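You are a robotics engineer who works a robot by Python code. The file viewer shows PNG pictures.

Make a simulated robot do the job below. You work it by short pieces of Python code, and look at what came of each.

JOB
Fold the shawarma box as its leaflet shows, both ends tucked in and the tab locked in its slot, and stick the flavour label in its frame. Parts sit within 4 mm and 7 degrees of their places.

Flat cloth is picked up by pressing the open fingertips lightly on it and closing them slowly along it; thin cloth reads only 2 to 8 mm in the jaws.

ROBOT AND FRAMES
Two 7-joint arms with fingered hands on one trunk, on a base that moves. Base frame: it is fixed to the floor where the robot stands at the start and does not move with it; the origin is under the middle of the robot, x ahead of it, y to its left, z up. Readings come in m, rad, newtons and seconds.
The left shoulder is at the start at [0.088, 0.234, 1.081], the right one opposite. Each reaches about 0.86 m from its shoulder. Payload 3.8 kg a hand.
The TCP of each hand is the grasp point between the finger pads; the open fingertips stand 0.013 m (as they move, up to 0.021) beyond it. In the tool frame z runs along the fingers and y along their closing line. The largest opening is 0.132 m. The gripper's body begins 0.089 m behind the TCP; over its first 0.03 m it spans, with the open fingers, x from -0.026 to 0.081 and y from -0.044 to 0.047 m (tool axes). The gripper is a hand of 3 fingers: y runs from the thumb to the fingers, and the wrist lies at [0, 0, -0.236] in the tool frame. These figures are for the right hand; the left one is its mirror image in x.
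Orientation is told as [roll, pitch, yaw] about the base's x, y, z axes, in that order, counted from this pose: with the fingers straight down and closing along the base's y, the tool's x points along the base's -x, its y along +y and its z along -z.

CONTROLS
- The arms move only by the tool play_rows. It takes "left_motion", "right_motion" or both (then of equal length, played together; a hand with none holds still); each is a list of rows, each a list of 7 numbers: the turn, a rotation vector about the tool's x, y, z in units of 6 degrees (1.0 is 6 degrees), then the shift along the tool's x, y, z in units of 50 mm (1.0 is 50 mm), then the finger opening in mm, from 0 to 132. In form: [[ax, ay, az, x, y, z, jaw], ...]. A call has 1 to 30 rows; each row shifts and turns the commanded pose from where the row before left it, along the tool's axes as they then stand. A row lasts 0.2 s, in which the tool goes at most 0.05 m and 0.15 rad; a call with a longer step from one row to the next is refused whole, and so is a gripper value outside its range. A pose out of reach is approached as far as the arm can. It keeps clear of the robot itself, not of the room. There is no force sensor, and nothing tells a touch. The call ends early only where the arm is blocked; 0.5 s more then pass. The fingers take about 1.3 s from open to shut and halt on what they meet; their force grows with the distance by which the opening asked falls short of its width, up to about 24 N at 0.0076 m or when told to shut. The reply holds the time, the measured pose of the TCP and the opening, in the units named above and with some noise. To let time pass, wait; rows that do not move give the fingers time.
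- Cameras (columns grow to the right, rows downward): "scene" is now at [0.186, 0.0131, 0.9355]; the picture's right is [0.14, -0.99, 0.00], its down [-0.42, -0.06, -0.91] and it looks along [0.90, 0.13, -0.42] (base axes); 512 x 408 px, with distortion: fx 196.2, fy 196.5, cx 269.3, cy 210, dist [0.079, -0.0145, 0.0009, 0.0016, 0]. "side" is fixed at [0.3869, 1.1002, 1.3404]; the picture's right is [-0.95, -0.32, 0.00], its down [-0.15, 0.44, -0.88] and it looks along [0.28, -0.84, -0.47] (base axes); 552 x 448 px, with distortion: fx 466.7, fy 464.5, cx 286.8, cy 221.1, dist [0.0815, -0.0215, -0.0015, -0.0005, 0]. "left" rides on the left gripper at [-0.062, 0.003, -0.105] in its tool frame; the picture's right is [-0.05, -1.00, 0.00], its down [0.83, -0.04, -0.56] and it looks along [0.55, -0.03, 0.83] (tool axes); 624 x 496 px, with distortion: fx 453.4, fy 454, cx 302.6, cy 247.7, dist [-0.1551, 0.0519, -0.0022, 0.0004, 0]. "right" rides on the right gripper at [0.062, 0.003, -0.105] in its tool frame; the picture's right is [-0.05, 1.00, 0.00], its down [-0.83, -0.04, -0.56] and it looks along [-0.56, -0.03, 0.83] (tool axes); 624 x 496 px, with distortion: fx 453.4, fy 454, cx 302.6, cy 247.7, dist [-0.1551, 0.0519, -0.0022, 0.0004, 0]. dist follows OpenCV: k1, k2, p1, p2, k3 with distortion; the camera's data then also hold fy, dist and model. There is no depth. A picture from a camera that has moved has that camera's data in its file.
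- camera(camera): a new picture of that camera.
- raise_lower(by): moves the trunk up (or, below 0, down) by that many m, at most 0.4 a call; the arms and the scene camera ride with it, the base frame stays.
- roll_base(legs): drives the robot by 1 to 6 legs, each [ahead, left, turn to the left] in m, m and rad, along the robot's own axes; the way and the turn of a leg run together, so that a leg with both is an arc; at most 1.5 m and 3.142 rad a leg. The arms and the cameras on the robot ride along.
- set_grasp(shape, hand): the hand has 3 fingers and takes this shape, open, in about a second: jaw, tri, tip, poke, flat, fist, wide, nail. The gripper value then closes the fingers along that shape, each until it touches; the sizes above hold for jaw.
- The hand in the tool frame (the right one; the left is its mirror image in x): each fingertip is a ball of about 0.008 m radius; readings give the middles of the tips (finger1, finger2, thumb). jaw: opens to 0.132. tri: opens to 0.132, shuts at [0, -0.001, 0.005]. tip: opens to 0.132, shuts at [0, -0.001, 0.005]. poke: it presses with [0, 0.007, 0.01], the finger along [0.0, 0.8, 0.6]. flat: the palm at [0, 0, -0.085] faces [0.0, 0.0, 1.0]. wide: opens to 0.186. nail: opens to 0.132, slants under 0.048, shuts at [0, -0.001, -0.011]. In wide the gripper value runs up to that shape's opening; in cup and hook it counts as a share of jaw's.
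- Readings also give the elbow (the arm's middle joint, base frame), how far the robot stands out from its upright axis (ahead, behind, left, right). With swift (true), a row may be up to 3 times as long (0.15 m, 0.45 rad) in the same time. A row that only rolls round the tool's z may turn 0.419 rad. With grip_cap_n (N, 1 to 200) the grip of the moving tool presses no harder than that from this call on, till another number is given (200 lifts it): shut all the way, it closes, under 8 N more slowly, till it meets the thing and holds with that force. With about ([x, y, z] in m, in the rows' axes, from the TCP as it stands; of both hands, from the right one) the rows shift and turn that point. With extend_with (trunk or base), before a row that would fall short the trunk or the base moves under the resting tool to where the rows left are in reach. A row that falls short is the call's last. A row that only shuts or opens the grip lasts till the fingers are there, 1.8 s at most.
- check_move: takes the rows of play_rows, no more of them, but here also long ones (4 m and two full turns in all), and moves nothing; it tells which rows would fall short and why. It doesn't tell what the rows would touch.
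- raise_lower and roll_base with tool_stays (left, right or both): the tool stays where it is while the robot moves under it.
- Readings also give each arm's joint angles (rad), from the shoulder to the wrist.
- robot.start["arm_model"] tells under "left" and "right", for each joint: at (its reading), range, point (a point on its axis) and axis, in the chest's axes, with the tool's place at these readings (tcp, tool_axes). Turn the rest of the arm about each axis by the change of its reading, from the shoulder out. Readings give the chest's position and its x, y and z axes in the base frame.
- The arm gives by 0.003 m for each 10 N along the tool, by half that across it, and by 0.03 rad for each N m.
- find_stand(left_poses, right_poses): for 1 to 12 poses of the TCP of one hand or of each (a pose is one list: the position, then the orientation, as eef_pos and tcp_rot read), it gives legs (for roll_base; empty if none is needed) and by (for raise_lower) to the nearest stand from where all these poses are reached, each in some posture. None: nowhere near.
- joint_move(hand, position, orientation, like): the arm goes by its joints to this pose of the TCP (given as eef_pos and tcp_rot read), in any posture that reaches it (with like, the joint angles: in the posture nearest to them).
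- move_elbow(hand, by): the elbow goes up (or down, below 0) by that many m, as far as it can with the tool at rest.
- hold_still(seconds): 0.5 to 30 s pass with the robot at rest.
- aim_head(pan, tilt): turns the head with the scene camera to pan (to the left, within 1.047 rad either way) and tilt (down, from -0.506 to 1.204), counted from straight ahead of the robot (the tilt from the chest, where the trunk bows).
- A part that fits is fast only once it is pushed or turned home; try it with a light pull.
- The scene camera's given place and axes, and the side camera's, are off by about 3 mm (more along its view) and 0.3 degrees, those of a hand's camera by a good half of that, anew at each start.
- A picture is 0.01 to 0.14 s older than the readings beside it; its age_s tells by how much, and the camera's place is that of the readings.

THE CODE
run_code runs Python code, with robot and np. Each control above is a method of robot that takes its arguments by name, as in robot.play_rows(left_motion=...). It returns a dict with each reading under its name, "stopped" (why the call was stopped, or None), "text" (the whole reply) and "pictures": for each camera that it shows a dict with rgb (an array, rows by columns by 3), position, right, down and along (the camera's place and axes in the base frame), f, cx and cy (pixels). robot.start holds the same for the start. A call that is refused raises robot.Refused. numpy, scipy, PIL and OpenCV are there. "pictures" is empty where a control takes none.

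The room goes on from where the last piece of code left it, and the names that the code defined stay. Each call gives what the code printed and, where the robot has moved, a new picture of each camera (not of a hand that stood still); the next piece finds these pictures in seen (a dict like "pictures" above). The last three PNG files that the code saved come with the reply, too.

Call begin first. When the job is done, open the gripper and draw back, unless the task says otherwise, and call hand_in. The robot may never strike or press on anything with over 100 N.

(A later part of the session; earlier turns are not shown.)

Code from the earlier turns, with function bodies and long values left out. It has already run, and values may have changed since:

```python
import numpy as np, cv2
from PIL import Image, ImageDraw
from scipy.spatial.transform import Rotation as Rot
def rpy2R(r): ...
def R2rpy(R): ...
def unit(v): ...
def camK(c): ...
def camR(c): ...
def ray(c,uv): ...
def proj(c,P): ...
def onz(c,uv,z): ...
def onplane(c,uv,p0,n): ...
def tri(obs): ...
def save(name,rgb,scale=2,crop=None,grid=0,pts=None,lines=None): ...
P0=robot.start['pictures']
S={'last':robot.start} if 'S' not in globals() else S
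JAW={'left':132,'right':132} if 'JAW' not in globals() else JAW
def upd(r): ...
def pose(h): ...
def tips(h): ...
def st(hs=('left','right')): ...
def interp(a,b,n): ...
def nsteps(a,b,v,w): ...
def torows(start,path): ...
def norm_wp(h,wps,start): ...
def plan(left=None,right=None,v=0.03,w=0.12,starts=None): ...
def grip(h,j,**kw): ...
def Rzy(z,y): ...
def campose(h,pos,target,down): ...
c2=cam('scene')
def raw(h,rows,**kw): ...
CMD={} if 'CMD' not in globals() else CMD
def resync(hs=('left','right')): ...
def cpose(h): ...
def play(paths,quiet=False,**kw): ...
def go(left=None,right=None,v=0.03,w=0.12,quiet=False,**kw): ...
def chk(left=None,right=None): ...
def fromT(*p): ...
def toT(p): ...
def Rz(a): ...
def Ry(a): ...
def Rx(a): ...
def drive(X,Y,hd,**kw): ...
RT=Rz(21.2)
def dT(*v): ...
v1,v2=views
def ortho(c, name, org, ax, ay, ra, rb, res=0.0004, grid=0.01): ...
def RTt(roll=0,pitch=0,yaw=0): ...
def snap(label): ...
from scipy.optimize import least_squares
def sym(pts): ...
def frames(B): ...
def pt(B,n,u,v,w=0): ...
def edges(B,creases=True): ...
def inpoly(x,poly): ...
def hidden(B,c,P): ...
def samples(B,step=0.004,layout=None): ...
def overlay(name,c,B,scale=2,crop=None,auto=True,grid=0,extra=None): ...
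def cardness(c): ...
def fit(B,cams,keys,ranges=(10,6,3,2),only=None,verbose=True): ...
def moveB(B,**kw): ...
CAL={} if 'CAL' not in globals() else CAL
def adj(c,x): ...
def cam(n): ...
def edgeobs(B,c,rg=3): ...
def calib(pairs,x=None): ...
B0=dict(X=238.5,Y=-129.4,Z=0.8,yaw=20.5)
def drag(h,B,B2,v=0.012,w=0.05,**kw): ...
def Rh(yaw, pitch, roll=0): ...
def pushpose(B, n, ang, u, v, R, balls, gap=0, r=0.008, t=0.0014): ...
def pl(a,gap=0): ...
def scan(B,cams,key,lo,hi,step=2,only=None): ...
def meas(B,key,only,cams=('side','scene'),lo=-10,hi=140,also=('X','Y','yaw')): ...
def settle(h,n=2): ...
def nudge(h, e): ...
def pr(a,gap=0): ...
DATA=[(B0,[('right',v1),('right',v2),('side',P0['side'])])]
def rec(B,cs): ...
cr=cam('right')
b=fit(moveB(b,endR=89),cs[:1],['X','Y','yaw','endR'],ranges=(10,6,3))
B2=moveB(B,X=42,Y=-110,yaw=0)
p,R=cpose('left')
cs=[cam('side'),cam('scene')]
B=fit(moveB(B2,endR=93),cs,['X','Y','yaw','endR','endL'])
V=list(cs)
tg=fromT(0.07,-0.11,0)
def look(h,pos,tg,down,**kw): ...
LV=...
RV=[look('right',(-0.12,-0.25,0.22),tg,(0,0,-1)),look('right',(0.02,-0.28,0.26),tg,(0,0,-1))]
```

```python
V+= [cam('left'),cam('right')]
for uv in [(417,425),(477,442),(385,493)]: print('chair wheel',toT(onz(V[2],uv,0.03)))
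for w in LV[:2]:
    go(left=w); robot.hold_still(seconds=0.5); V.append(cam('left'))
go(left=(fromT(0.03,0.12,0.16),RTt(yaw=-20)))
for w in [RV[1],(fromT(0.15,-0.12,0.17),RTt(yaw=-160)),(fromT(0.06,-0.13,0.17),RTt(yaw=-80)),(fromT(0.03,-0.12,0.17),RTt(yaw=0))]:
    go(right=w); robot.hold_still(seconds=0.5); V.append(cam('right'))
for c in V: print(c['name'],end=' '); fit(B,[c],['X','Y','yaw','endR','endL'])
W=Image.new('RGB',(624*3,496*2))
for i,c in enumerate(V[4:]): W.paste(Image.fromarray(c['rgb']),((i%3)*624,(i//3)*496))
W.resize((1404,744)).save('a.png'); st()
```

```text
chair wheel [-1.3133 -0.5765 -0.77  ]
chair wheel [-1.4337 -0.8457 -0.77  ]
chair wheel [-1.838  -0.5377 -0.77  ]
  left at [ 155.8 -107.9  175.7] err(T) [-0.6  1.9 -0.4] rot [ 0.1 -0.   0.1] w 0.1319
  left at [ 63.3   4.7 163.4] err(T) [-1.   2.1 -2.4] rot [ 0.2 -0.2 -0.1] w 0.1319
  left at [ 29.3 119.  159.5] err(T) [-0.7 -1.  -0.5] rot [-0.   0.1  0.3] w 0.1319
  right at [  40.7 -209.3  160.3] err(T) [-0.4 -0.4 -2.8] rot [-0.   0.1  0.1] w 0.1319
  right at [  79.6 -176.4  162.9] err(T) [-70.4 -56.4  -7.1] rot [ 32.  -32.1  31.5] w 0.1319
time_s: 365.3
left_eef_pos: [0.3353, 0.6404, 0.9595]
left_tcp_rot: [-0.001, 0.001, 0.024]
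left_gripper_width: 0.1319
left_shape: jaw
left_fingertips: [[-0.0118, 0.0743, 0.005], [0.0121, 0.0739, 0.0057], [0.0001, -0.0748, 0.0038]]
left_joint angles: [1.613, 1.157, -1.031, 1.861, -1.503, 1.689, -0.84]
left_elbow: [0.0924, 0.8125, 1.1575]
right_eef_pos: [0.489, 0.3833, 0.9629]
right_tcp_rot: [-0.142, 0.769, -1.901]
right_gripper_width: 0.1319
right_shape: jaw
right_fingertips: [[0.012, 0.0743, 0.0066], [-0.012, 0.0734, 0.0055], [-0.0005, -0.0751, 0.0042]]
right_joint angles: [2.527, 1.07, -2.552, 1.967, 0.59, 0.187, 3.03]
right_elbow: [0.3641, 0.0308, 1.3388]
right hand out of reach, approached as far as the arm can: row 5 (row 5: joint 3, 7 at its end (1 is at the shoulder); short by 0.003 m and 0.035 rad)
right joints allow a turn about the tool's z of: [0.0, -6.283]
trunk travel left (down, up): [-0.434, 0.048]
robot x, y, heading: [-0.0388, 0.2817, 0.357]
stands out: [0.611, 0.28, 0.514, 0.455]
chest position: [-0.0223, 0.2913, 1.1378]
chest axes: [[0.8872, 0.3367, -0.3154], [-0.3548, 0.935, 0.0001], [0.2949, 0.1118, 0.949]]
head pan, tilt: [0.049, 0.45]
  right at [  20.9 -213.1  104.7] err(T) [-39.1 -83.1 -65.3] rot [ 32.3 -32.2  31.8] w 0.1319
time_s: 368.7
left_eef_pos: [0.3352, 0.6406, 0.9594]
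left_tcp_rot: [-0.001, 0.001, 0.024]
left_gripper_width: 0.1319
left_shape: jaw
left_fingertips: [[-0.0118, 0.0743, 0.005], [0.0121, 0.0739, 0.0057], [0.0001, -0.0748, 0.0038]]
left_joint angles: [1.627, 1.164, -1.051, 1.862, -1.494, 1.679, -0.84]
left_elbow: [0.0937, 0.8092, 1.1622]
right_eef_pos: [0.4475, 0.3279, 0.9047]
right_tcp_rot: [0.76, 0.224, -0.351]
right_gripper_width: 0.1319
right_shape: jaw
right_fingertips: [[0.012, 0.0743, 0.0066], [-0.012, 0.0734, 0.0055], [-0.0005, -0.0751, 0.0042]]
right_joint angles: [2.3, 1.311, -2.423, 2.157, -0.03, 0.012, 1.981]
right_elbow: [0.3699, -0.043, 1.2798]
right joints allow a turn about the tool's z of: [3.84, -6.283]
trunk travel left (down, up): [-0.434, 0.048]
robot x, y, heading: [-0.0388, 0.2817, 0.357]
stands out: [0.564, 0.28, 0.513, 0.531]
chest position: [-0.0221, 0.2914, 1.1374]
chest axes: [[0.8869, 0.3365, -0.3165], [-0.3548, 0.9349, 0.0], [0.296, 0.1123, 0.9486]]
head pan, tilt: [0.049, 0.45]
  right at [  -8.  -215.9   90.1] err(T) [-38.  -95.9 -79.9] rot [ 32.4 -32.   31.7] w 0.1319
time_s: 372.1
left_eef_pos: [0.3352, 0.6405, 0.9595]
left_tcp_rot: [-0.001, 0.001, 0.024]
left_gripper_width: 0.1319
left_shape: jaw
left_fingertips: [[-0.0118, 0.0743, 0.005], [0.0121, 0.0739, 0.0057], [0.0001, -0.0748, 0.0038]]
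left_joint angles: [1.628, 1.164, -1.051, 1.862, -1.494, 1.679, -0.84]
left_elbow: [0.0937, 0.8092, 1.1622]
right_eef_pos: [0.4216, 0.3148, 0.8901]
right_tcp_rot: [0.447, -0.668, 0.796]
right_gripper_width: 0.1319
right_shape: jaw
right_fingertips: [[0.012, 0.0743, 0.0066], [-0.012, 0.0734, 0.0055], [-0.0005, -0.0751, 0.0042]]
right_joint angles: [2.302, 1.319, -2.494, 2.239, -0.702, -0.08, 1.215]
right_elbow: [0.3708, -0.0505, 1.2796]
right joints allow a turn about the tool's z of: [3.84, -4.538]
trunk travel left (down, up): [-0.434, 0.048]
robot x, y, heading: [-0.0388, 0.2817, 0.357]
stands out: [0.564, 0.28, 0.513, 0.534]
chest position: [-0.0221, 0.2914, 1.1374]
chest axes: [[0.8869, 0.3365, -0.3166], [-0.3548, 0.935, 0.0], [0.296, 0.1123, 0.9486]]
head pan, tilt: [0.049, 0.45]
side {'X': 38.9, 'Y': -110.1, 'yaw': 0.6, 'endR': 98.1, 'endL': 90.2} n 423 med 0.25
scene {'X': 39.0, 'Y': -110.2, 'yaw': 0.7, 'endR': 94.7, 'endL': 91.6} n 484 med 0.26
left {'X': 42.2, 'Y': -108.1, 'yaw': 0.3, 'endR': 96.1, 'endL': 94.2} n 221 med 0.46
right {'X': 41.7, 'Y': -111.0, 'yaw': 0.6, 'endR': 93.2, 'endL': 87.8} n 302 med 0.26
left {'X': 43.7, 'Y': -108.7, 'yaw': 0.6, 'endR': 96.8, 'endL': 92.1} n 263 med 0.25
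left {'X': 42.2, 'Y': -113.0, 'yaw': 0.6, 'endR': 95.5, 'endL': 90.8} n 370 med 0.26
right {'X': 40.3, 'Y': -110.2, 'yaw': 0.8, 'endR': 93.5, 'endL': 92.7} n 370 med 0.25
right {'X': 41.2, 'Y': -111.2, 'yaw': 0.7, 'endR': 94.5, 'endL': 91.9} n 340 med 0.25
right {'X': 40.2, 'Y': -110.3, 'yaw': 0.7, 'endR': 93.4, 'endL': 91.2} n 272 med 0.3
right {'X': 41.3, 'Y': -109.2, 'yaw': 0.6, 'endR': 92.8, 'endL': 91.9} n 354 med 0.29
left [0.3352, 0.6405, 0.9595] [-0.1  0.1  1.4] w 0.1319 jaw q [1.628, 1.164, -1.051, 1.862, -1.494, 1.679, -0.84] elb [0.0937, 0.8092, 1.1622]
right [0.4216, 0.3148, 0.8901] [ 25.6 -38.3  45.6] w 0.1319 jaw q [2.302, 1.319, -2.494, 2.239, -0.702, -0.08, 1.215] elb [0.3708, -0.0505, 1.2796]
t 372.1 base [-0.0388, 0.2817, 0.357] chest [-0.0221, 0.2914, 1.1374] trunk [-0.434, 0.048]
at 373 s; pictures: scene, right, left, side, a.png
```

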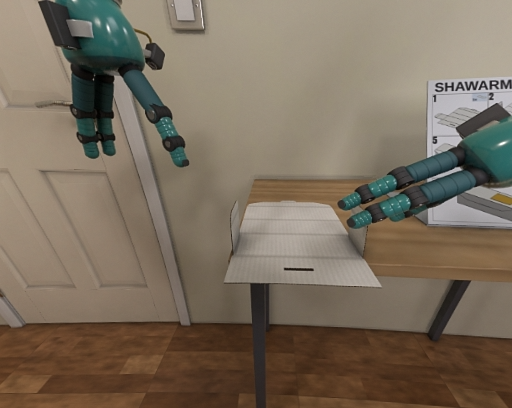

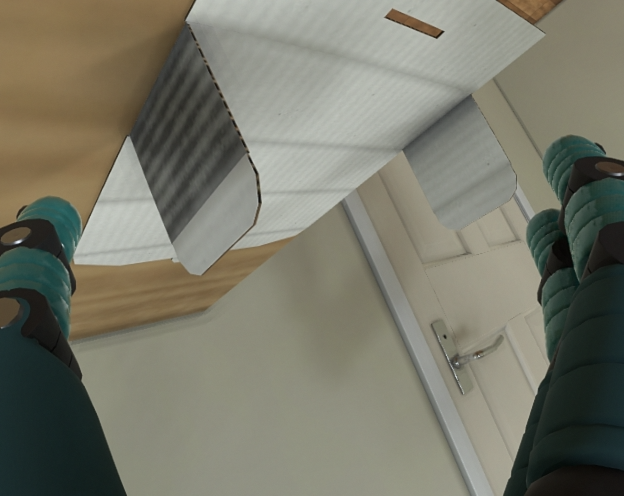

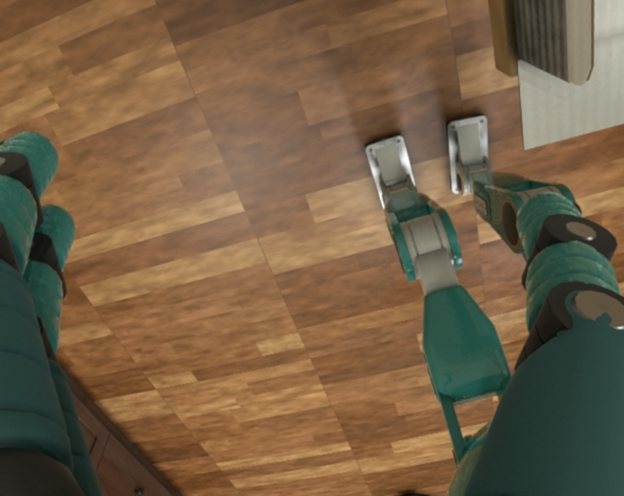

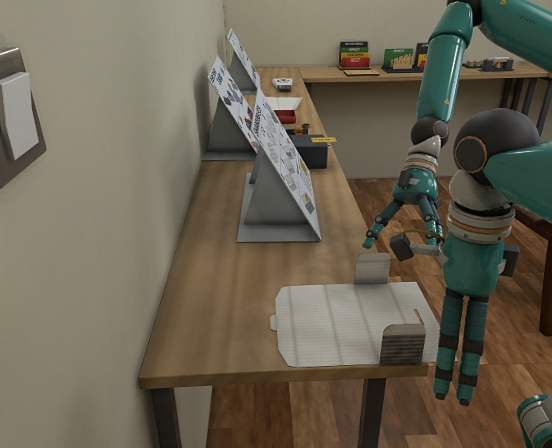

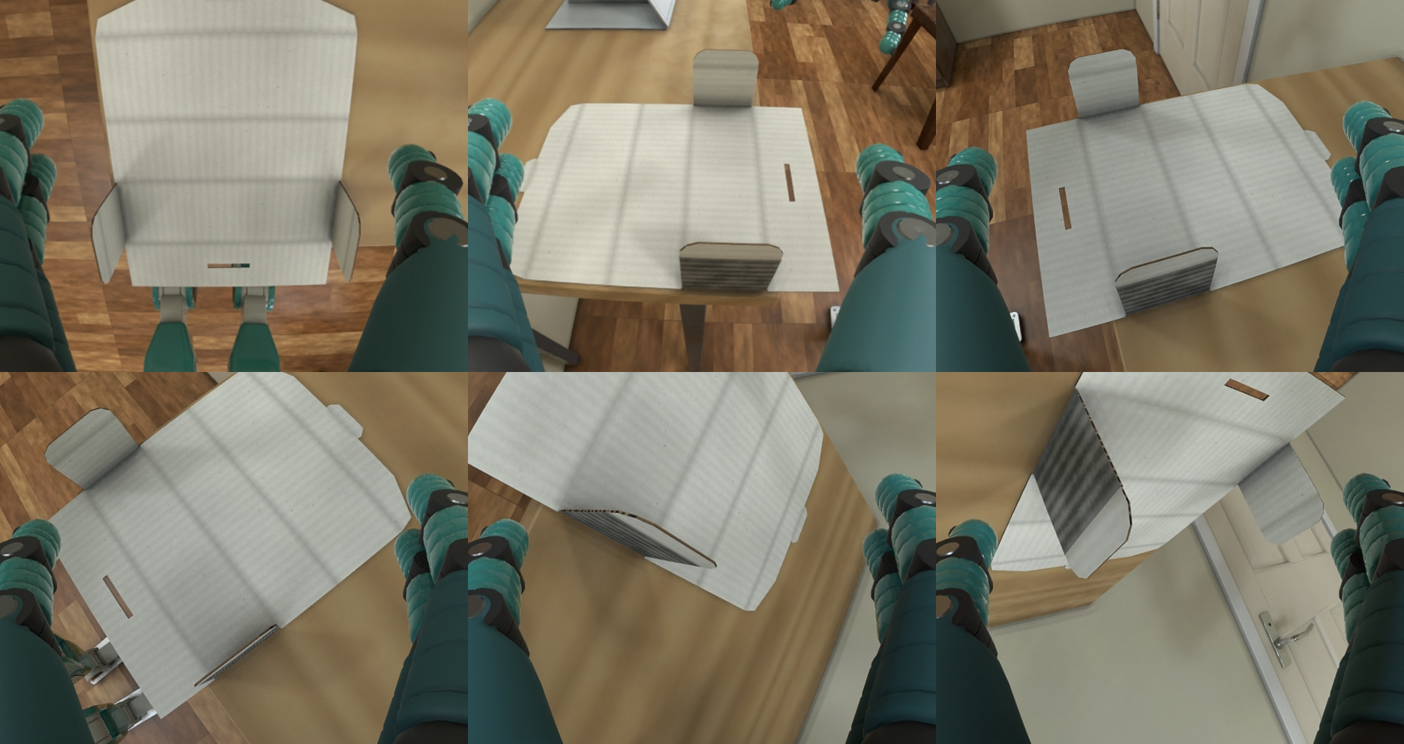

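```python
lib6=r'''
def play(paths,quiet=False,check=True,tol=8,**kw):
    rows={h:torows(CMD[h],paths[h]) for h in paths}
    n=len(next(iter(rows.values())))
    for i in range(0,n,30):
        part={h+'_motion':rows[h][i:i+30] for h in rows}
        if check:
            t=robot.check_move(**part)['text']
            if 'every row is in reach' not in t: print(t); raise RuntimeError('check failed at chunk %d of %d rows'%(i,n))
        r=upd(robot.play_rows(**part,**kw))
        k=min(i+30,n)-1
        for h in rows: JAW[h]=paths[h][k][2]; CMD[h]=paths[h][k][:2]
        bad=r.get('stopped') or 'out of reach' in r['text'] or 'short by' in r['text']
        for h in rows:
            p,R=pose(h);q,Q=CMD[h]
            if np.linalg.norm(p-q)*1000>tol or Rot.from_matrix(R@Q.T).magnitude()>0.06: bad=True
        if bad:
            print(r['text'])
            for h in rows: print(h,'off by',RT.T@(pose(h)[0]-CMD[h][0])*1000)
            raise RuntimeError('stopped or off (CMD not resynced)')
    for h in paths:
        p,R=pose(h);q,Q=CMD[h]
        e=(p-q)*1000; a=np.degrees(Rot.from_matrix(R@Q.T).as_rotvec())
        if not quiet or np.linalg.norm(e)>3.5: print(' ',h,'at',np.round(toT(p)*1000,1),'err(T)',np.round(RT.T@e,1),'rot',np.round(RT.T@a,1),'w',S['last'][h+'_gripper_width'],'q',np.round(S['last'][h+'_joint angles'],2))
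    return r
'''
open('lib6.py','w').write(lib6); exec(lib6); resync(['right'])
def jointcal(sets,keys,names=('left','right','side','scene')):
    # sets: list of (B,[cams]); raw cameras
    X={n:np.array(CAL.get(n,np.zeros(6)),float) for n in names}; Bs=[dict(b) for b,_ in sets]
    for rg in (6,3,2):
        O=[]
        for i,(b,(_,cs)) in enumerate(zip(Bs,sets)):
            P,D,L,meta=samples(b)
            for c in cs:
                Pp,q,n=edgeobs(b,adj(c['raw'],X[c['name']]),rg)
                idx=np.array([np.argmin(np.abs(P-x).sum(1)) for x in Pp],int); O.append((i,c,idx,q,n,L))
        def unpack(x):
            XX={n:x[6*j:6*j+6] for j,n in enumerate(names)}; o=6*len(names); BB=[]
            for b in Bs: bb=dict(b); bb.update(zip(keys,x[o:o+len(keys)])); o+=len(keys); BB.append(bb)
            return XX,BB
        def f(x):
            XX,BB=unpack(x); Ps={}
            out=[]
            for i,c,idx,q,n,L in O:
                if i not in Ps: Ps[i]=samples(BB[i],layout=L)[0]
                out.append(((proj(adj(c['raw'],XX[c['name']]),Ps[i][idx])-q)*n).sum(1)*0.3)
            for n in names: out.append(XX[n]/(np.array([3,3,5,.3,.3,.3])*(0.6 if n in('left','right') else 1))*0.5)
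            return np.concatenate(out)
        x0=np.concatenate([X[n] for n in names]+[[b.get(k,0.) for k in keys] for b in Bs])
        sol=least_squares(f,x0,loss='soft_l1',f_scale=0.3); X,Bs=unpack(sol.x)
    print('med',np.median(np.abs(sol.fun))/0.3)
    for n in names: print(n,X[n])
    for b in Bs: print({k:round(float(b[k]),1) for k in keys})
    return X,Bs
X,Bs=jointcal([(moveB(B,X=41,endR=94,endL=91),V)],['X','Y','Z','yaw','endL','endR','front','tonL','tonR'])
```

```text
med 0.4973971278369018
left [ 2.3168  0.247  -2.0634  0.3536 -0.0036  0.0997]
right [-0.111  -0.4236 -0.4777  0.054   0.0685  0.1538]
side [ 0.2827  0.3354 -8.8963  0.0634  0.1147  0.3728]
scene [ 1.8791 -5.7054 -3.5547  0.5359 -0.1597  0.0073]
{'X': 40.4, 'Y': -110.3, 'Z': 0.7, 'yaw': 0.8, 'endL': 90.8, 'endR': 93.5, 'front': 1.3, 'tonL': 3.6, 'tonR': 1.5}
at 373 s; pictures: none, as the robot has not moved
```

```python
CAL.update(X); B=Bs[0]; B['tonL']=B['tonR']=0; B['front']=0; SETS=[(dict(B),V)]
lib7=r'''
AM=robot.start['arm_model']
def chest(): 
    r=S['last']; return np.array(r['chest position']),np.array(r['chest axes']).T
def fk(h,q,ch=None,full=False):
    m=AM[h];R=np.eye(3);t=np.zeros(3);pts=[]
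    for i in range(7):
        a=unit(m['axis'][i]);p=np.array(m['point'][i]);pts.append(R@p+t)
        Q=Rot.from_rotvec(a*(q[i]-m['at'][i])).as_matrix();t=R@(p-Q@p)+t;R=R@Q
    cp,cR=ch or chest();P=cp+cR@(R@np.array(m['tcp'])+t);RR=cR@R@np.array(m['tool_axes']).T
    return (P,RR,np.array([cp+cR@x for x in pts])) if full else (P,RR)
def ik(h,p,R,q0,ch=None,wq=0.003):
    rg=np.array(AM[h]['range']);q0=np.clip(np.array(q0,float),rg[:,0]+0.03,rg[:,1]-0.03)
    def f(q):
        P,RR=fk(h,q,ch);return np.r_[(P-p)*10,Rot.from_matrix(R.T@RR).as_rotvec(),wq*(q-q0)]
    s=least_squares(f,q0,bounds=(rg[:,0]+0.02,rg[:,1]-0.02));return s.x,float(np.linalg.norm(s.fun[:6]))
def qnow(h): return np.array(S['last'][h+'_joint angles'])
def jmove(h,p,R,like=None):
    kw={} if like is None else {'like':[float(x) for x in like]}
    r=upd(robot.joint_move(hand=h,position=[float(x) for x in p],orientation=[float(x) for x in R2rpy(R)],**kw))
    P,RR=pose(h);print(' jm',h,toT(P)*1000,'err',(P-p)*1000,np.degrees(Rot.from_matrix(RR@R.T).magnitude()).round(1),qnow(h))
    CMD[h]=(np.array(p),R) if np.linalg.norm(P-p)<0.004 else (P,RR);return r
'''
open('lib7.py','w').write(lib7); exec(lib7)
for h in('left','right'):
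    P,RR=fk(h,qnow(h));p,R=pose(h);print((P-p)*1000,np.degrees(Rot.from_matrix(R.T@RR).magnitude()))
p,R=cpose('right'); go(right=(p+dT(-0.02,-0.10,0.05),))
for q0 in ([0.45,0.82,-0.784,1.669,-2.485,-0.365,-1.548],[0.45,0.82,-0.784,1.669,0.66,0.365,1.59],[0.6,0.6,-0.5,1.9,-1.5,0.5,-0.5]):
  for nm,(p,R) in dict(pinch=(fromT(0.036,-0.215,0.028),Rh(0,10,180)),pre=(fromT(-0.05,-0.30,0.10),Rh(15,25,180)),vert=(fromT(0.04,0.0,0.07),RTt(yaw=-180))).items():
    q,e=ik('right',p,R,q0); print(nm,q,round(e,4),toT(fk('right',q,full=True)[2][3]))
```

```text
[-0.2688  1.5456 -0.002 ] 0.09428802871161013
[ 1.6181  0.7884 -1.0908] 0.07691378109690228
  right at [ -27.6 -316.1  139. ] err(T) [ 0.4 -0.2 -1.1] rot [ 0.   0.1 -0.1] w 0.1319 q [ 2.34  1.85 -2.36  2.24 -0.92  0.43  1.22]
pinch [ 0.9157  0.8413 -1.4042  2.1617 -0.7131 -1.5476 -2.982 ] 0.0001 [-0.2141 -0.5052  0.1394]
pre [-0.1627  0.7361  0.0006  2.4933 -2.6488  0.5262 -1.3205] 0.2569 [-0.511  -0.5359  0.1097]
vert [ 1.6239  0.2643 -0.9923  1.2925 -1.9314  1.7611 -0.3109] 0.0 [-0.0763 -0.2716  0.2602]
pinch [ 0.5463  0.7005 -0.9857  2.1525  2.3129  1.2647 -0.132 ] 0.0 [-0.3064 -0.4931  0.0731]
pre [-0.1628  0.7382 -0.0003  2.4933  0.4898 -0.5251  1.8251] 0.2568 [-0.5109 -0.5364  0.1101]
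vert [ 1.6246  0.2651 -0.9936  1.2929  1.2115 -1.7602  2.8312] 0.0 [-0.0763 -0.2717  0.2604]
pinch [-0.0615 -0.3814 -0.0814  2.103  -2.8423  0.3375 -2.2402] 0.0818 [-0.4952 -0.1974  0.0418]
pre [-0.1627  0.7359  0.0007  2.4933 -2.6484  0.5264 -1.321 ] 0.2569 [-0.511  -0.5358  0.1096]
vert [ 1.6883  0.304  -1.1014  1.2948 -1.8246  1.6801 -0.2847] 0.0 [-0.0708 -0.2766  0.2812]
at 374 s; pictures: scene, right, side
```

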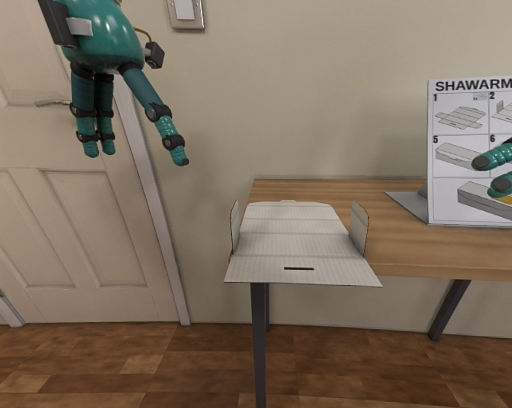

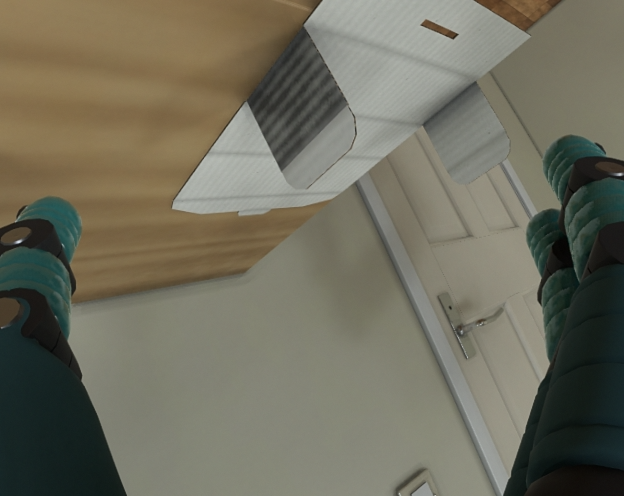

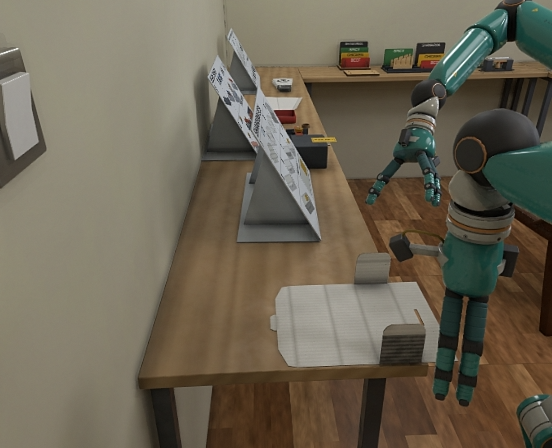

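```python
print(toT(onz(c2,(414,316),0)), toT(onz(c2,(450,240),0.45)), toT(onz(c2,(452,252),0.42)),toT(onz(c2,(511,300),0.42)))
print(toT(onz(P0['side'],(479,279),0)),toT(onz(P0['side'],(494,197),0.45)))
upd(robot.aim_head(pan=-1.04,tilt=0.7)); c=cam('scene'); save('a.png',c,2,grid=50); upd(robot.aim_head(pan=0.0,tilt=0.45)); print(S['last']['stands out'])
```

```text
[-0.7873 -1.3329 -0.8   ] [-0.7758 -1.3341 -0.35  ] [-0.7824 -1.3004 -0.38  ] [-0.8568 -1.1146 -0.38  ]
[-0.7951 -1.3431 -0.8   ] [-0.7715 -1.3356 -0.35  ]
[0.564, 0.28, 0.514, 0.616]
at 377 s; pictures: scene, side, a.png
```

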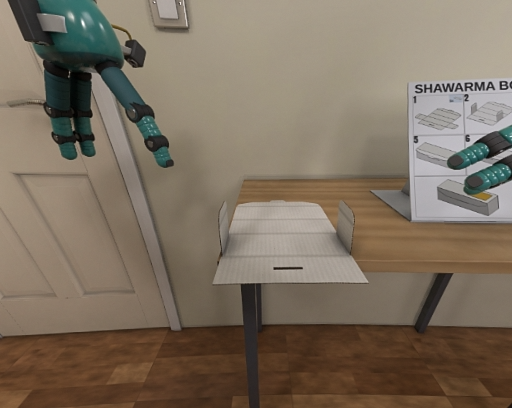

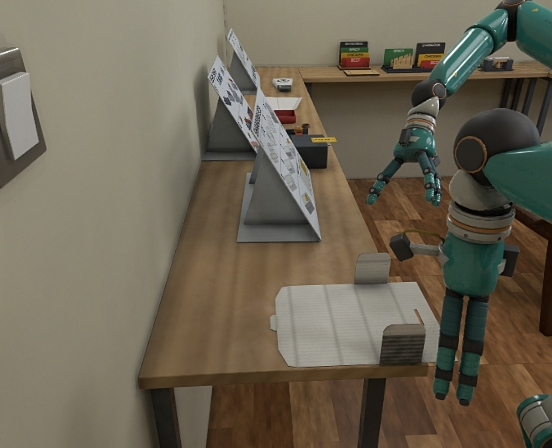

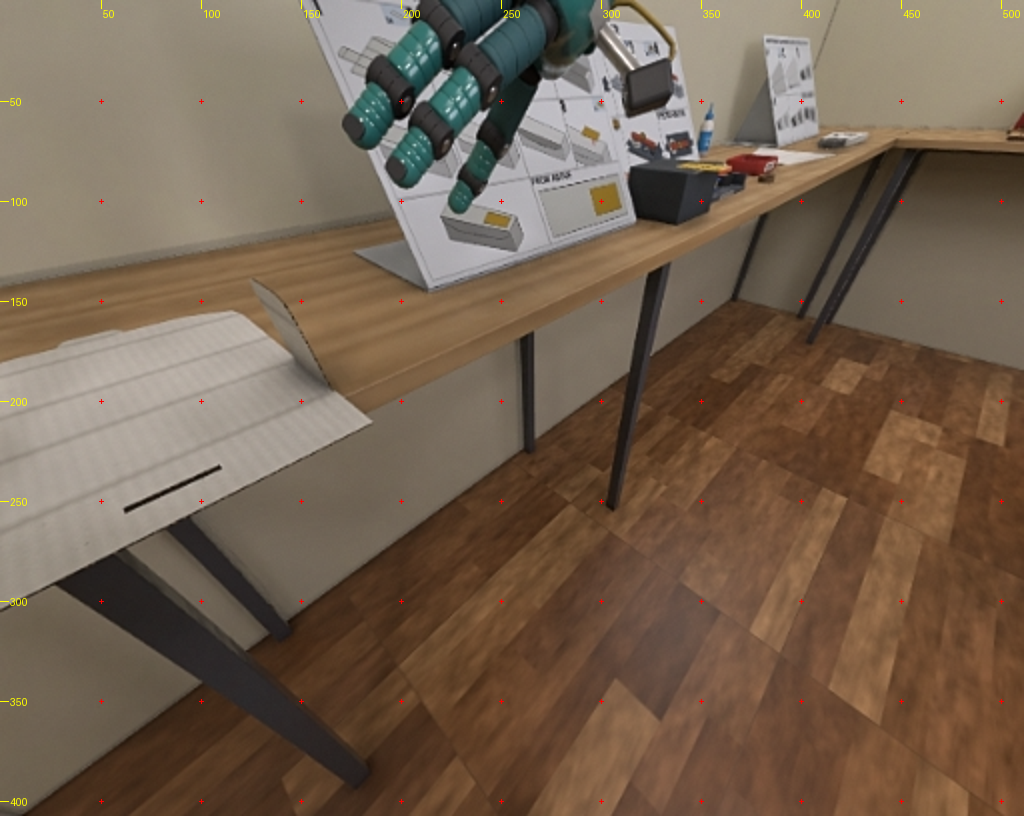

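```python
drive(-0.68,-0.20,0); resync()
cp,cR=chest(); ch2=(cp+dT(0.15,0,0),cR)
rng=np.random.default_rng(0)
def postures(h,p,R,ch=None,n=40):
    rg=np.array(AM[h]['range']);out=[]
    for i in range(n):
        q0=np.r_[rng.uniform(0,1.6),rng.uniform(0.3,1.2),rng.uniform(-1.2,0),1.7,rng.uniform(-2.8,2.8),rng.uniform(-1.5,1.5),rng.uniform(-2.8,2.8)]
        q,e=ik(h,p,R,q0,ch)
        if e<0.003: out.append((round(float(np.minimum(q-rg[:,0],rg[:,1]-q).min()),2),q,toT(fk(h,q,ch,True)[2][3])))
    out.sort(key=lambda t:t[2][2]); return out
for m,q,e in postures('right',fromT(0.036,-0.215,0.028),Rh(0,10,180),ch2,24): print(m,np.round(q,2),np.round(e,2))
```

```text
base T [-0.6717 -0.2012] 0.7442835535105288
0.36 [ 0.43 -0.04 -0.55  1.75  2.12  0.82 -0.59] [-0.42 -0.4   0.01]
0.34 [ 0.42 -0.06 -0.53  1.75 -1.03 -0.8   2.53] [-0.43 -0.4   0.01]
0.26 [ 0.38 -0.14 -0.47  1.75 -1.05 -0.72  2.46] [-0.44 -0.38  0.01]
0.49 [ 0.52  0.08 -0.66  1.76  2.17  0.96 -0.48] [-0.39 -0.43  0.02]
0.33 [ 0.52  0.09 -0.67  1.76 -0.97 -0.97  2.67] [-0.39 -0.44  0.02]
0.2 [ 0.35 -0.2  -0.42  1.75 -1.06 -0.66  2.41] [-0.45 -0.36  0.02]
0.19 [ 0.34 -0.21 -0.41  1.75  2.08  0.64 -0.75] [-0.46 -0.35  0.02]
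0.1 [ 0.3  -0.3  -0.34  1.75  2.07  0.55 -0.84] [-0.47 -0.33  0.03]
0.58 [ 0.68  0.27 -0.87  1.77  2.28  1.18 -0.29] [-0.34 -0.48  0.04]
0.54 [ 0.74  0.32 -0.94  1.77  2.32  1.24 -0.23] [-0.32 -0.49  0.05]
0.06 [ 0.78  0.34 -0.98  1.77 -0.8  -1.28  2.94] [-0.31 -0.49  0.05]
0.05 [ 0.78  0.34 -0.99  1.77 -0.8  -1.28  2.95] [-0.31 -0.49  0.06]
0.02 [ 1.15  0.5  -1.41  1.78 -0.53 -1.56 -2.98] [-0.21 -0.51  0.14]
0.02 [ 1.15  0.5  -1.41  1.78 -0.53 -1.56 -2.98] [-0.21 -0.51  0.14]
0.11 [ 1.24  0.51 -1.52  1.78 -0.46 -1.61 -2.89] [-0.2  -0.5   0.16]
0.02 [ 1.43  0.49 -1.73  1.78  2.84  1.69  0.45] [-0.17 -0.48  0.2 ]
0.02 [ 1.97  0.19 -2.36  1.76 -2.84  1.69  1.15] [-0.14 -0.35  0.33]
0.02 [ 1.97  0.19 -2.36  1.76 -2.84  1.69  1.15] [-0.14 -0.35  0.33]
0.02 [ 1.97  0.19 -2.36  1.76 -2.84  1.69  1.15] [-0.14 -0.35  0.33]
0.02 [ 1.97  0.19 -2.36  1.76 -2.84  1.69  1.15] [-0.14 -0.35  0.33]
at 379 s; pictures: scene, right, left, side
```

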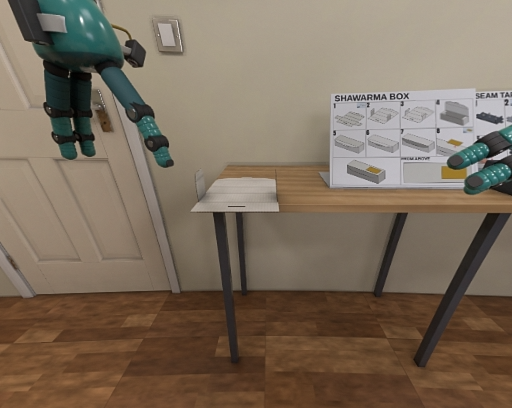

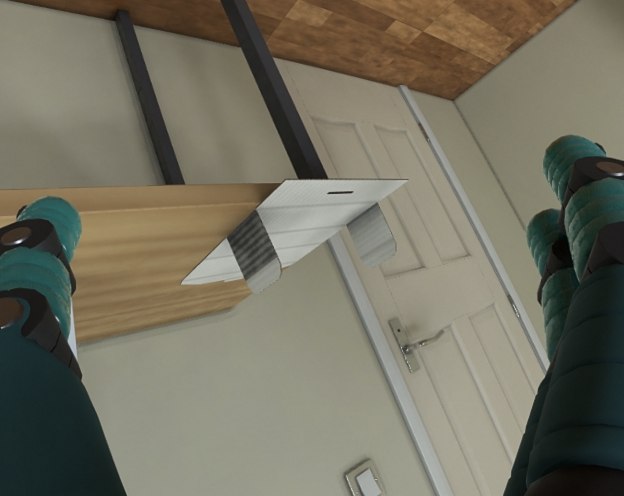

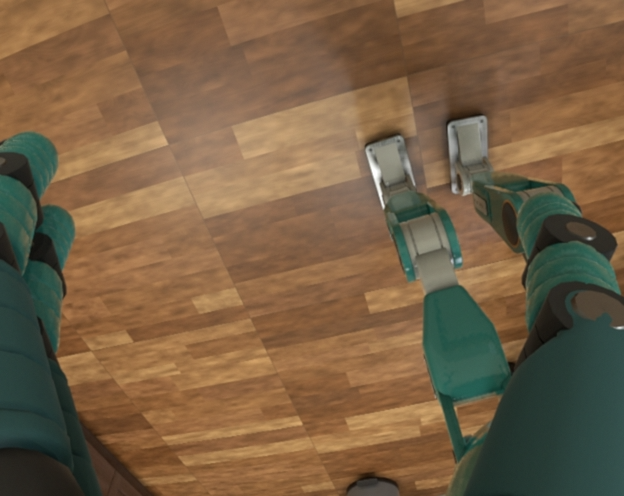

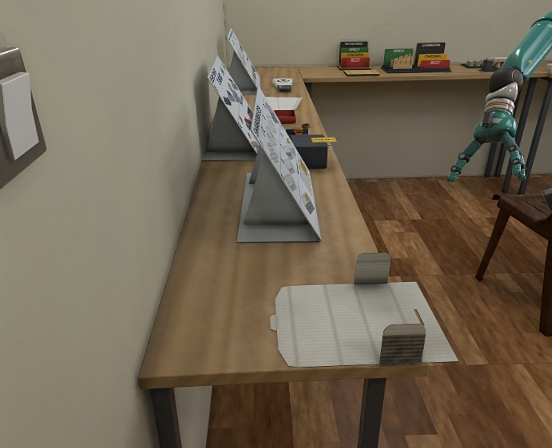

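```python
grip('right',36)
jmove('right',fromT(-0.215,-0.215,0.06),Rh(0,10,180),like=[0.6,0.2,-0.75,1.85,2.2,1.05,-0.4])
upd(robot.set_grasp(shape='flat',hand='left')); JAW['left']=0
drive(-0.52,-0.20,0); resync(); st(); print(S['last']['left_fingertips'])
cs=[cam(n) for n in('right','side','scene')]
for c in cs: fit(B,[c],['X','Y','yaw','endR','endL'])
overlay('a.png',cs[0],B,auto=False,scale=1.5,extra=tips('right'))
```

```text
jm right [-216.585  -214.3864   59.4   ] err [-1.6997 -0.0011 -0.6   ] 0.2 [ 1.187  0.476 -1.585  2.094  2.58   1.932  0.131]
base T [-0.5174 -0.1985] 0.3432130969189522
left [0.3096, 0.5074, 0.9597] [-0.1  0.   2. ] w 0.0 flat q [1.63, 1.166, -1.049, 1.864, -1.492, 1.681, -0.84] elb [0.0634, 0.6734, 1.1611]
right [0.3699, 0.2935, 0.8598] [  -0.9   79.9 -160.3] w 0.0361 jaw q [1.187, 0.476, -1.585, 2.094, 2.58, 1.932, 0.131] elb [0.3341, -0.0213, 0.9394]
t 389.8 base [-0.0596, 0.1468, 0.376] chest [-0.044, 0.1523, 1.1372] trunk [-0.433, 0.049]
[[-0.0121, 0.0268, 0.0163], [0.0112, 0.0259, 0.0163], [-0.0001, 0.0234, 0.0007]]
{'X': 40.1, 'Y': -110.2, 'yaw': 0.9, 'endR': 94.6, 'endL': 90.8} n 314 med 0.49
{'X': 40.0, 'Y': -111.0, 'yaw': 1.0, 'endR': 96.4, 'endL': 90.6} n 473 med 0.27
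{'X': 40.9, 'Y': -108.7, 'yaw': 0.5, 'endR': 94.3, 'endL': 92.2} n 425 med 0.29
at 390 s; pictures: scene, right, left, side, a.png
```

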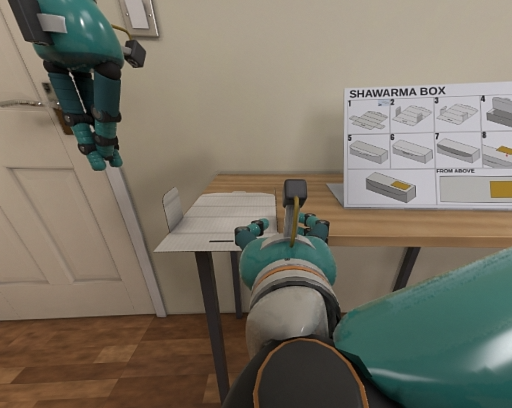

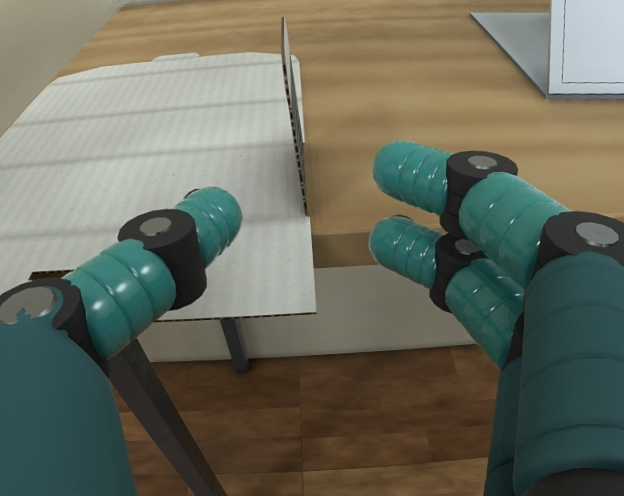

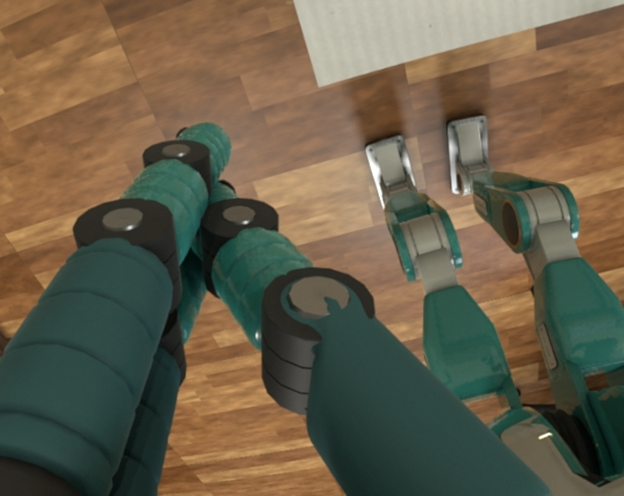

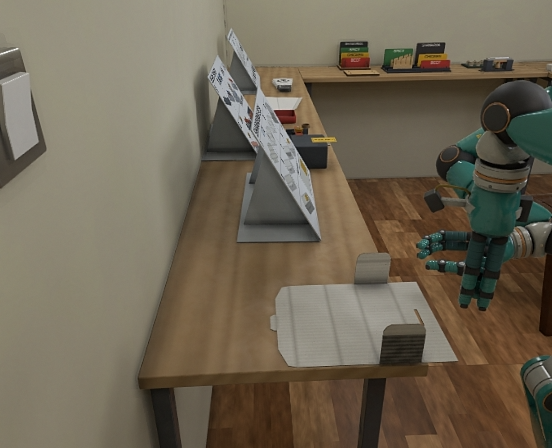

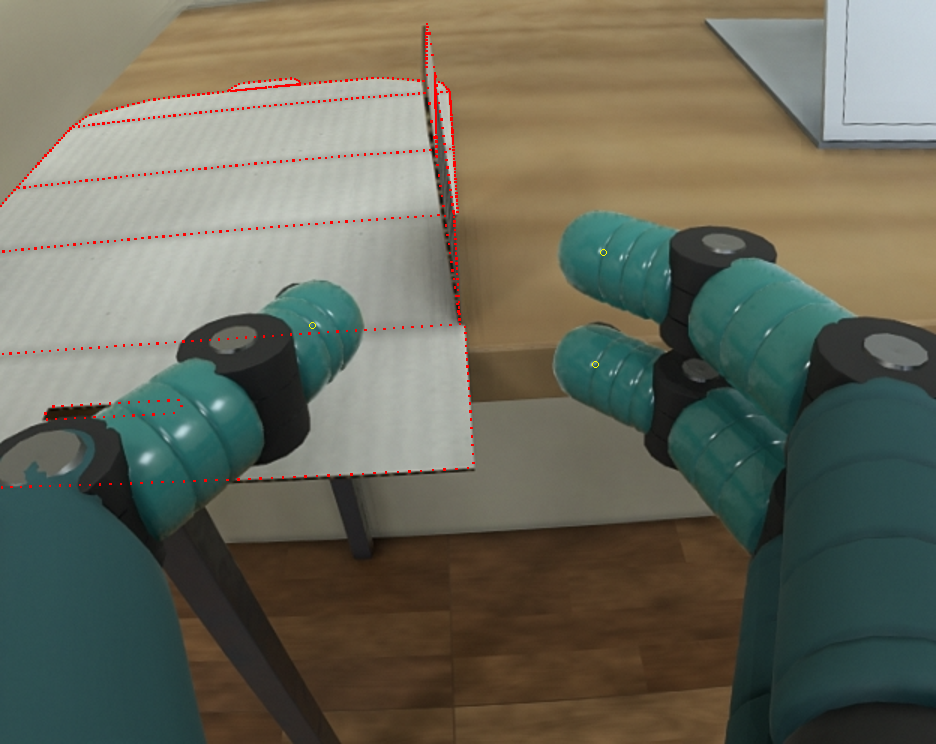

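```python
B=fit(B,cs,['X','Y','yaw','endR','endL'])
def pinchpose(B,n,u,v,zdir,ysign,w=-0.7):
    p,Q=frames(B)[n]; y=ysign*Q[:,2]; z=np.array(zdir,float); z=unit(z-y*(z@y)); R=Rzy(z,y)
    return (pt(B,n,u,v,w)-0.004*z,R)
pR=pinchpose(moveB(B,endR=93),'endR',28,-4,dT(np.cos(0.17),0,-np.sin(0.17)),-1)
go(right=[(pR[0]-0.045*pR[1][:,2],pR[1]),pR],v=0.012)
save('a.png',cam('right'),1.5)
grip('right',0,grip_cap_n=10); robot.hold_still(seconds=0.5)
cs=[cam(n) for n in('right','side','scene')]; print(S['last']['right_fingertips'],S['last']['right_gripper_width'])
b=fit(B,cs,['X','Y','yaw','endR','endL']); overlay('b.png',cs[0],b,auto=False,scale=1.5,extra=tips('right'))
```

```text
{'X': 40.1, 'Y': -110.2, 'yaw': 0.9, 'endR': 94.7, 'endL': 91.3} n 1204 med 0.4
  right at [  34.3 -216.5   30.7] err(T) [ 0.5 -1.4  1.4] rot [ 0.3 -0.1  0.2] w 0.0361 q [ 1.11  0.49 -1.37  1.8   2.57  1.53  0.07]
[[0.0123, 0.0047, 0.0049], [-0.0125, 0.0055, 0.0045], [-0.0005, -0.009, 0.0039]] 0.0
{'X': 38.5, 'Y': -111.5, 'yaw': 1.9, 'endR': 94.6, 'endL': 89.9} n 933 med 0.45
at 395 s; pictures: scene, right, side, a.png, b.png
```

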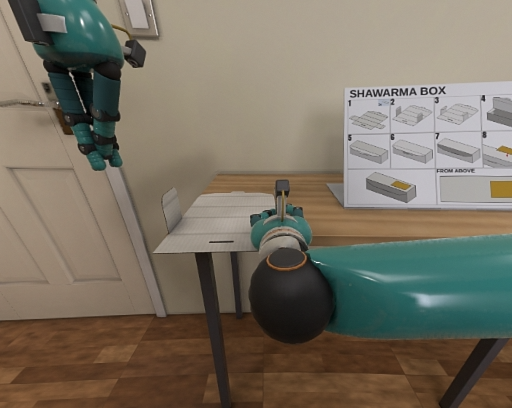

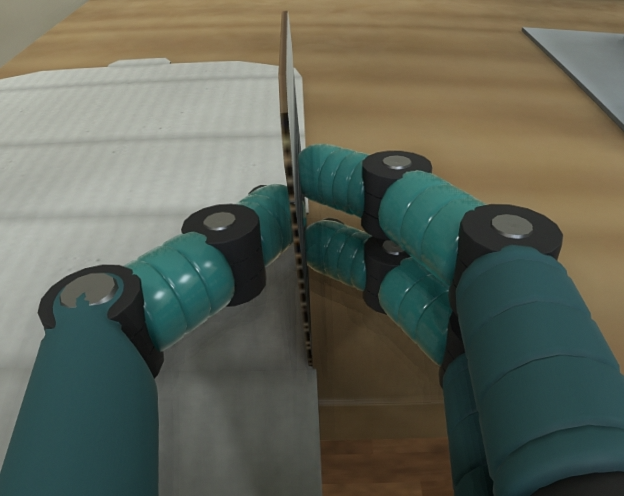

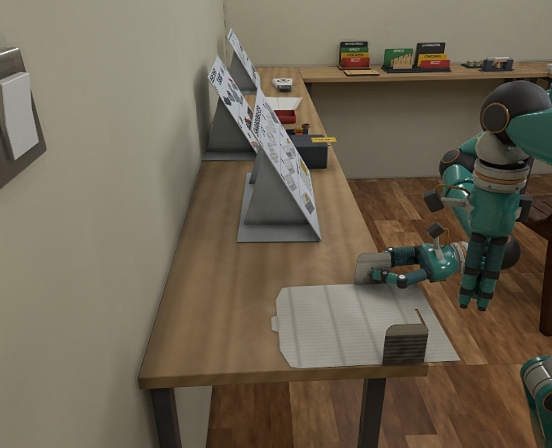

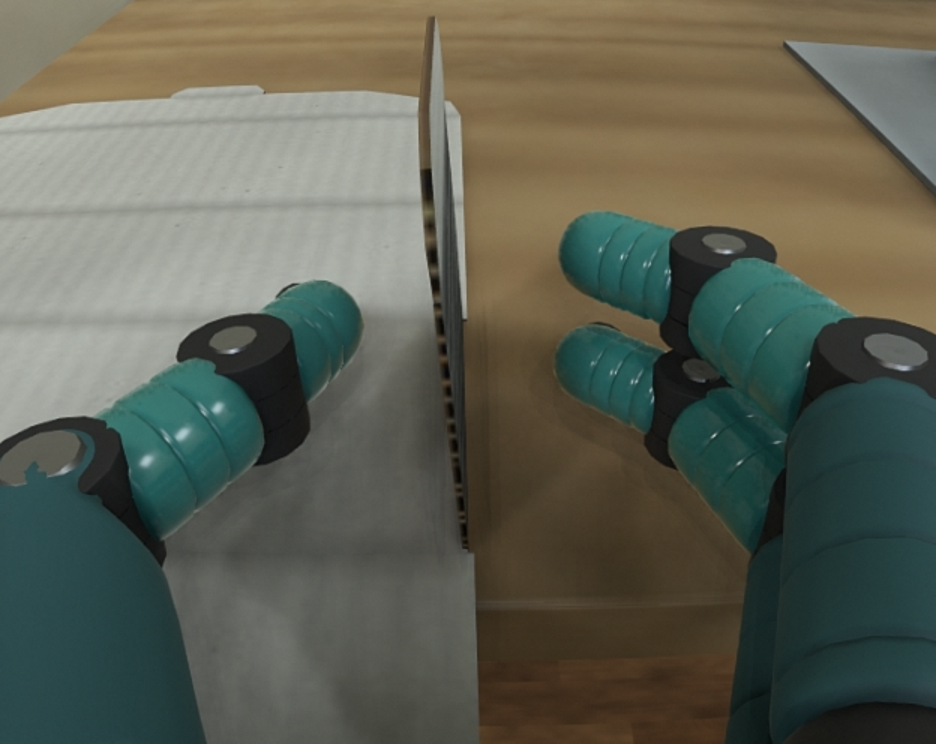

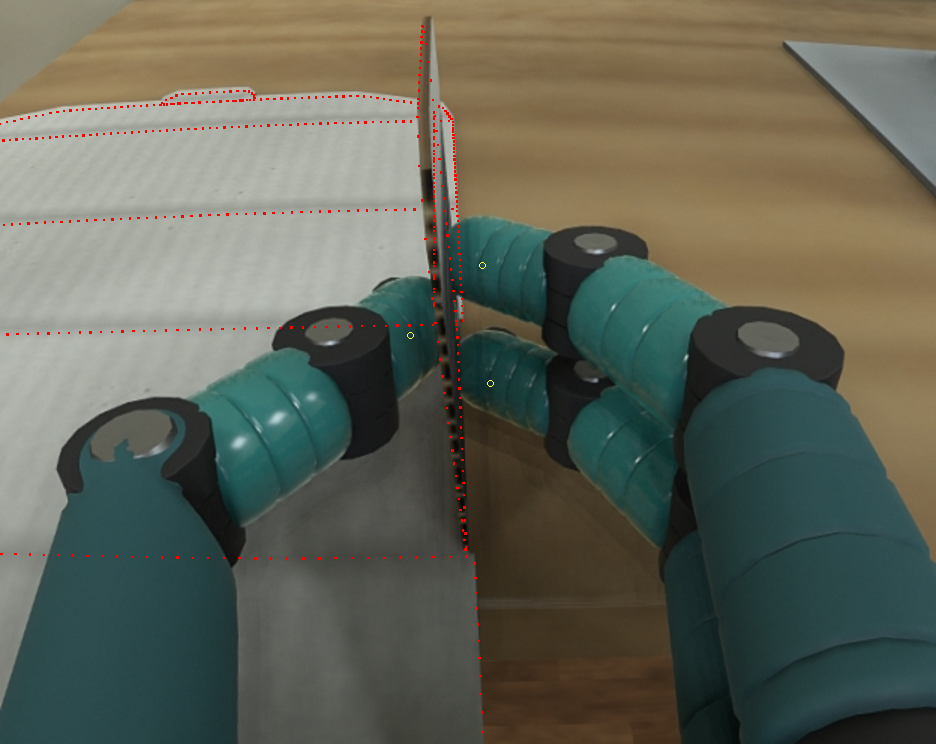

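```python
for c in cs[:2]: fit(b,[c],['X','Y','yaw','endR','endL'],ranges=(14,10,6,3,2))
b=fit(b,cs,['X','Y','Z','yaw','pitch','roll','endR','endL'],ranges=(14,10,6,3,2)); overlay('a.png',cs[1],b); overlay('b.png',cs[0],b,auto=False,scale=1.5,extra=tips('right'))
```

```text
{'X': 44.2, 'Y': -110.3, 'yaw': 3.0, 'endR': 92.8, 'endL': 89.9} n 173 med 0.4
{'X': 37.8, 'Y': -110.7, 'yaw': 1.8, 'endR': 94.8, 'endL': 90.8} n 424 med 0.28
{'X': 38.1, 'Y': -111.4, 'Z': 1.6, 'yaw': 2.0, 'pitch': -0.3, 'roll': -0.2, 'endR': 93.3, 'endL': 90.2} n 983 med 0.36
at 395 s; pictures: a.png, b.png
```

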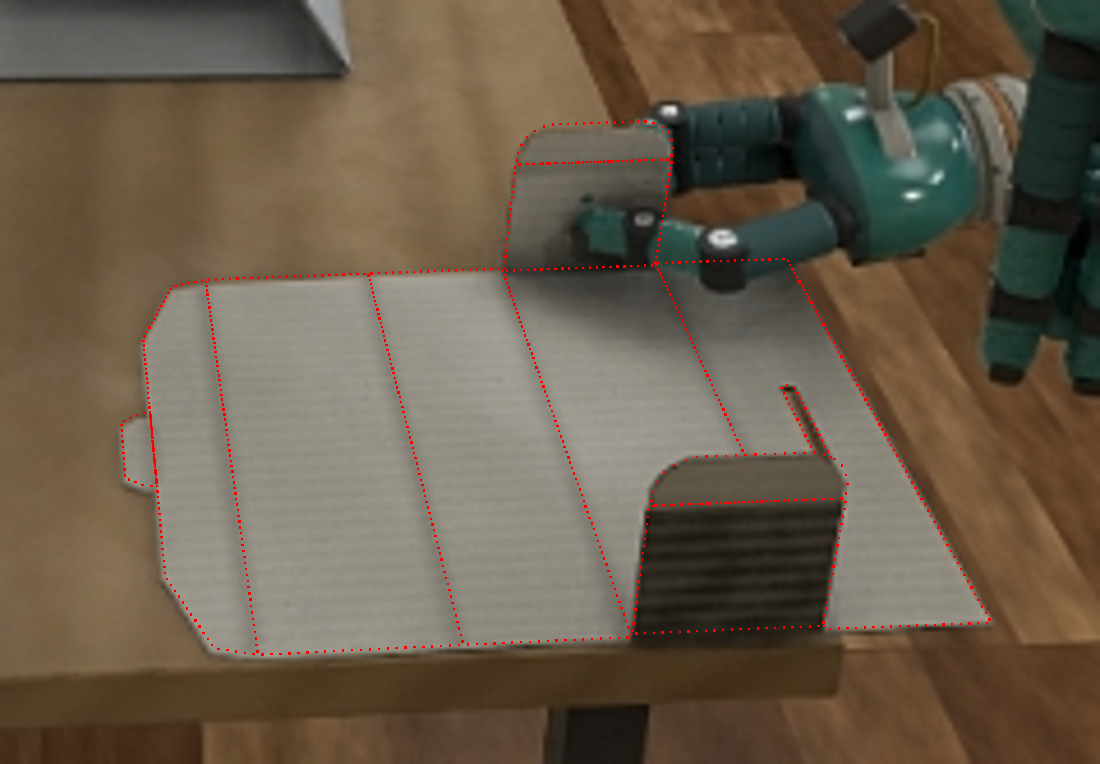

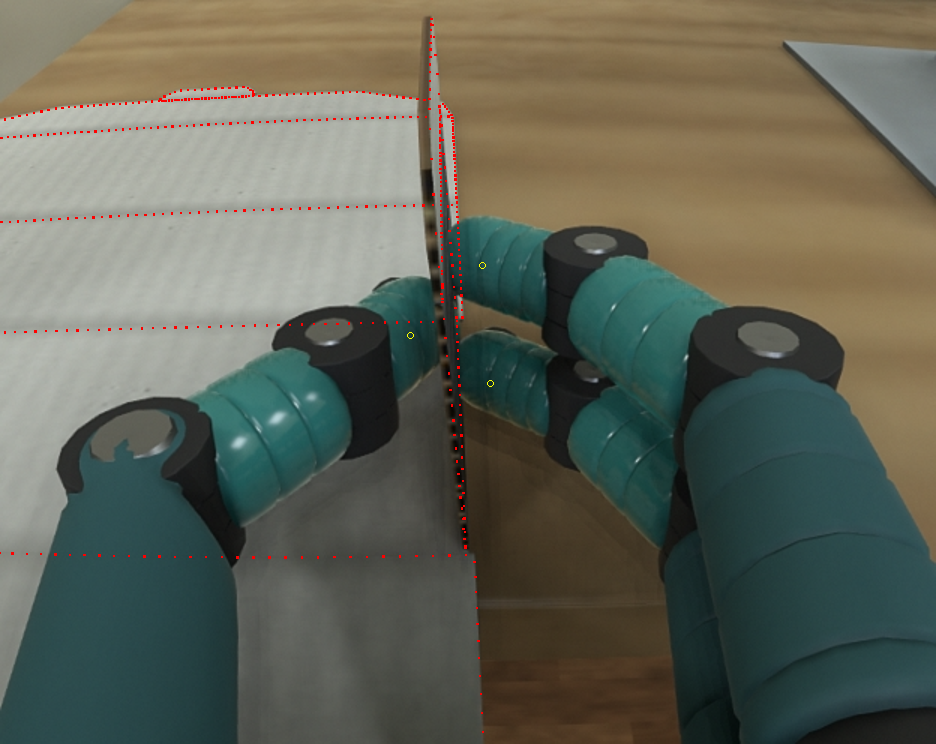

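```python
B=moveB(b,Z=0.8,pitch=0,roll=0); FL=np.array(S['last']['left_fingertips'])[:2]
def ptR(a,gap=0): return pushpose(B,'tonR',a,12.5,3,RTt(yaw=B['yaw']),FL,gap,r=0.0075,t=0.0007)
w0=ptR(0,8)
go(left=[(fromT(0.0,-0.10,0.15),w0[1]),(w0[0]+[0,0,0.05],)]); go(left=w0,v=0.012)
print(toT(tips('left'))*1000); save('a.png',cam('right'),1.5)
go(left=[ptR(0,1)]+[ptR(a) for a in range(10,61,10)],v=0.003)
cr=cam('right'); overlay('b.png',cr,moveB(B,tonR=60),auto=False,scale=1.5,extra=tips('left'))
```

```text
left at [  45.8 -255.2  137. ] err(T) [0.2 0.6 0.1] rot [ 0.1  0.2 -0. ] w 0.0 q [ 1.91  0.31 -1.19  0.92 -1.63  1.65 -0.53]
  left at [  44.4 -256.5   88.7] err(T) [-1.1 -0.7  1.8] rot [-0.   0.2 -0. ] w 0.0 q [ 1.84  0.29 -1.23  0.93 -1.66  1.58 -0.52]
[[  55.7998 -230.1301   72.3632]
 [  32.3169 -231.0287   72.4337]
 [  43.5013 -231.8491   89.1003]]
  left at [  43.8 -231.3   88.5] err(T) [-1.   1.2  1.9] rot [-0.   0.2 -0. ] w 0.0 q [ 1.81  0.37 -1.22  1.03 -1.66  1.58 -0.51]
at 402 s; pictures: scene, left, side, a.png, b.png
```

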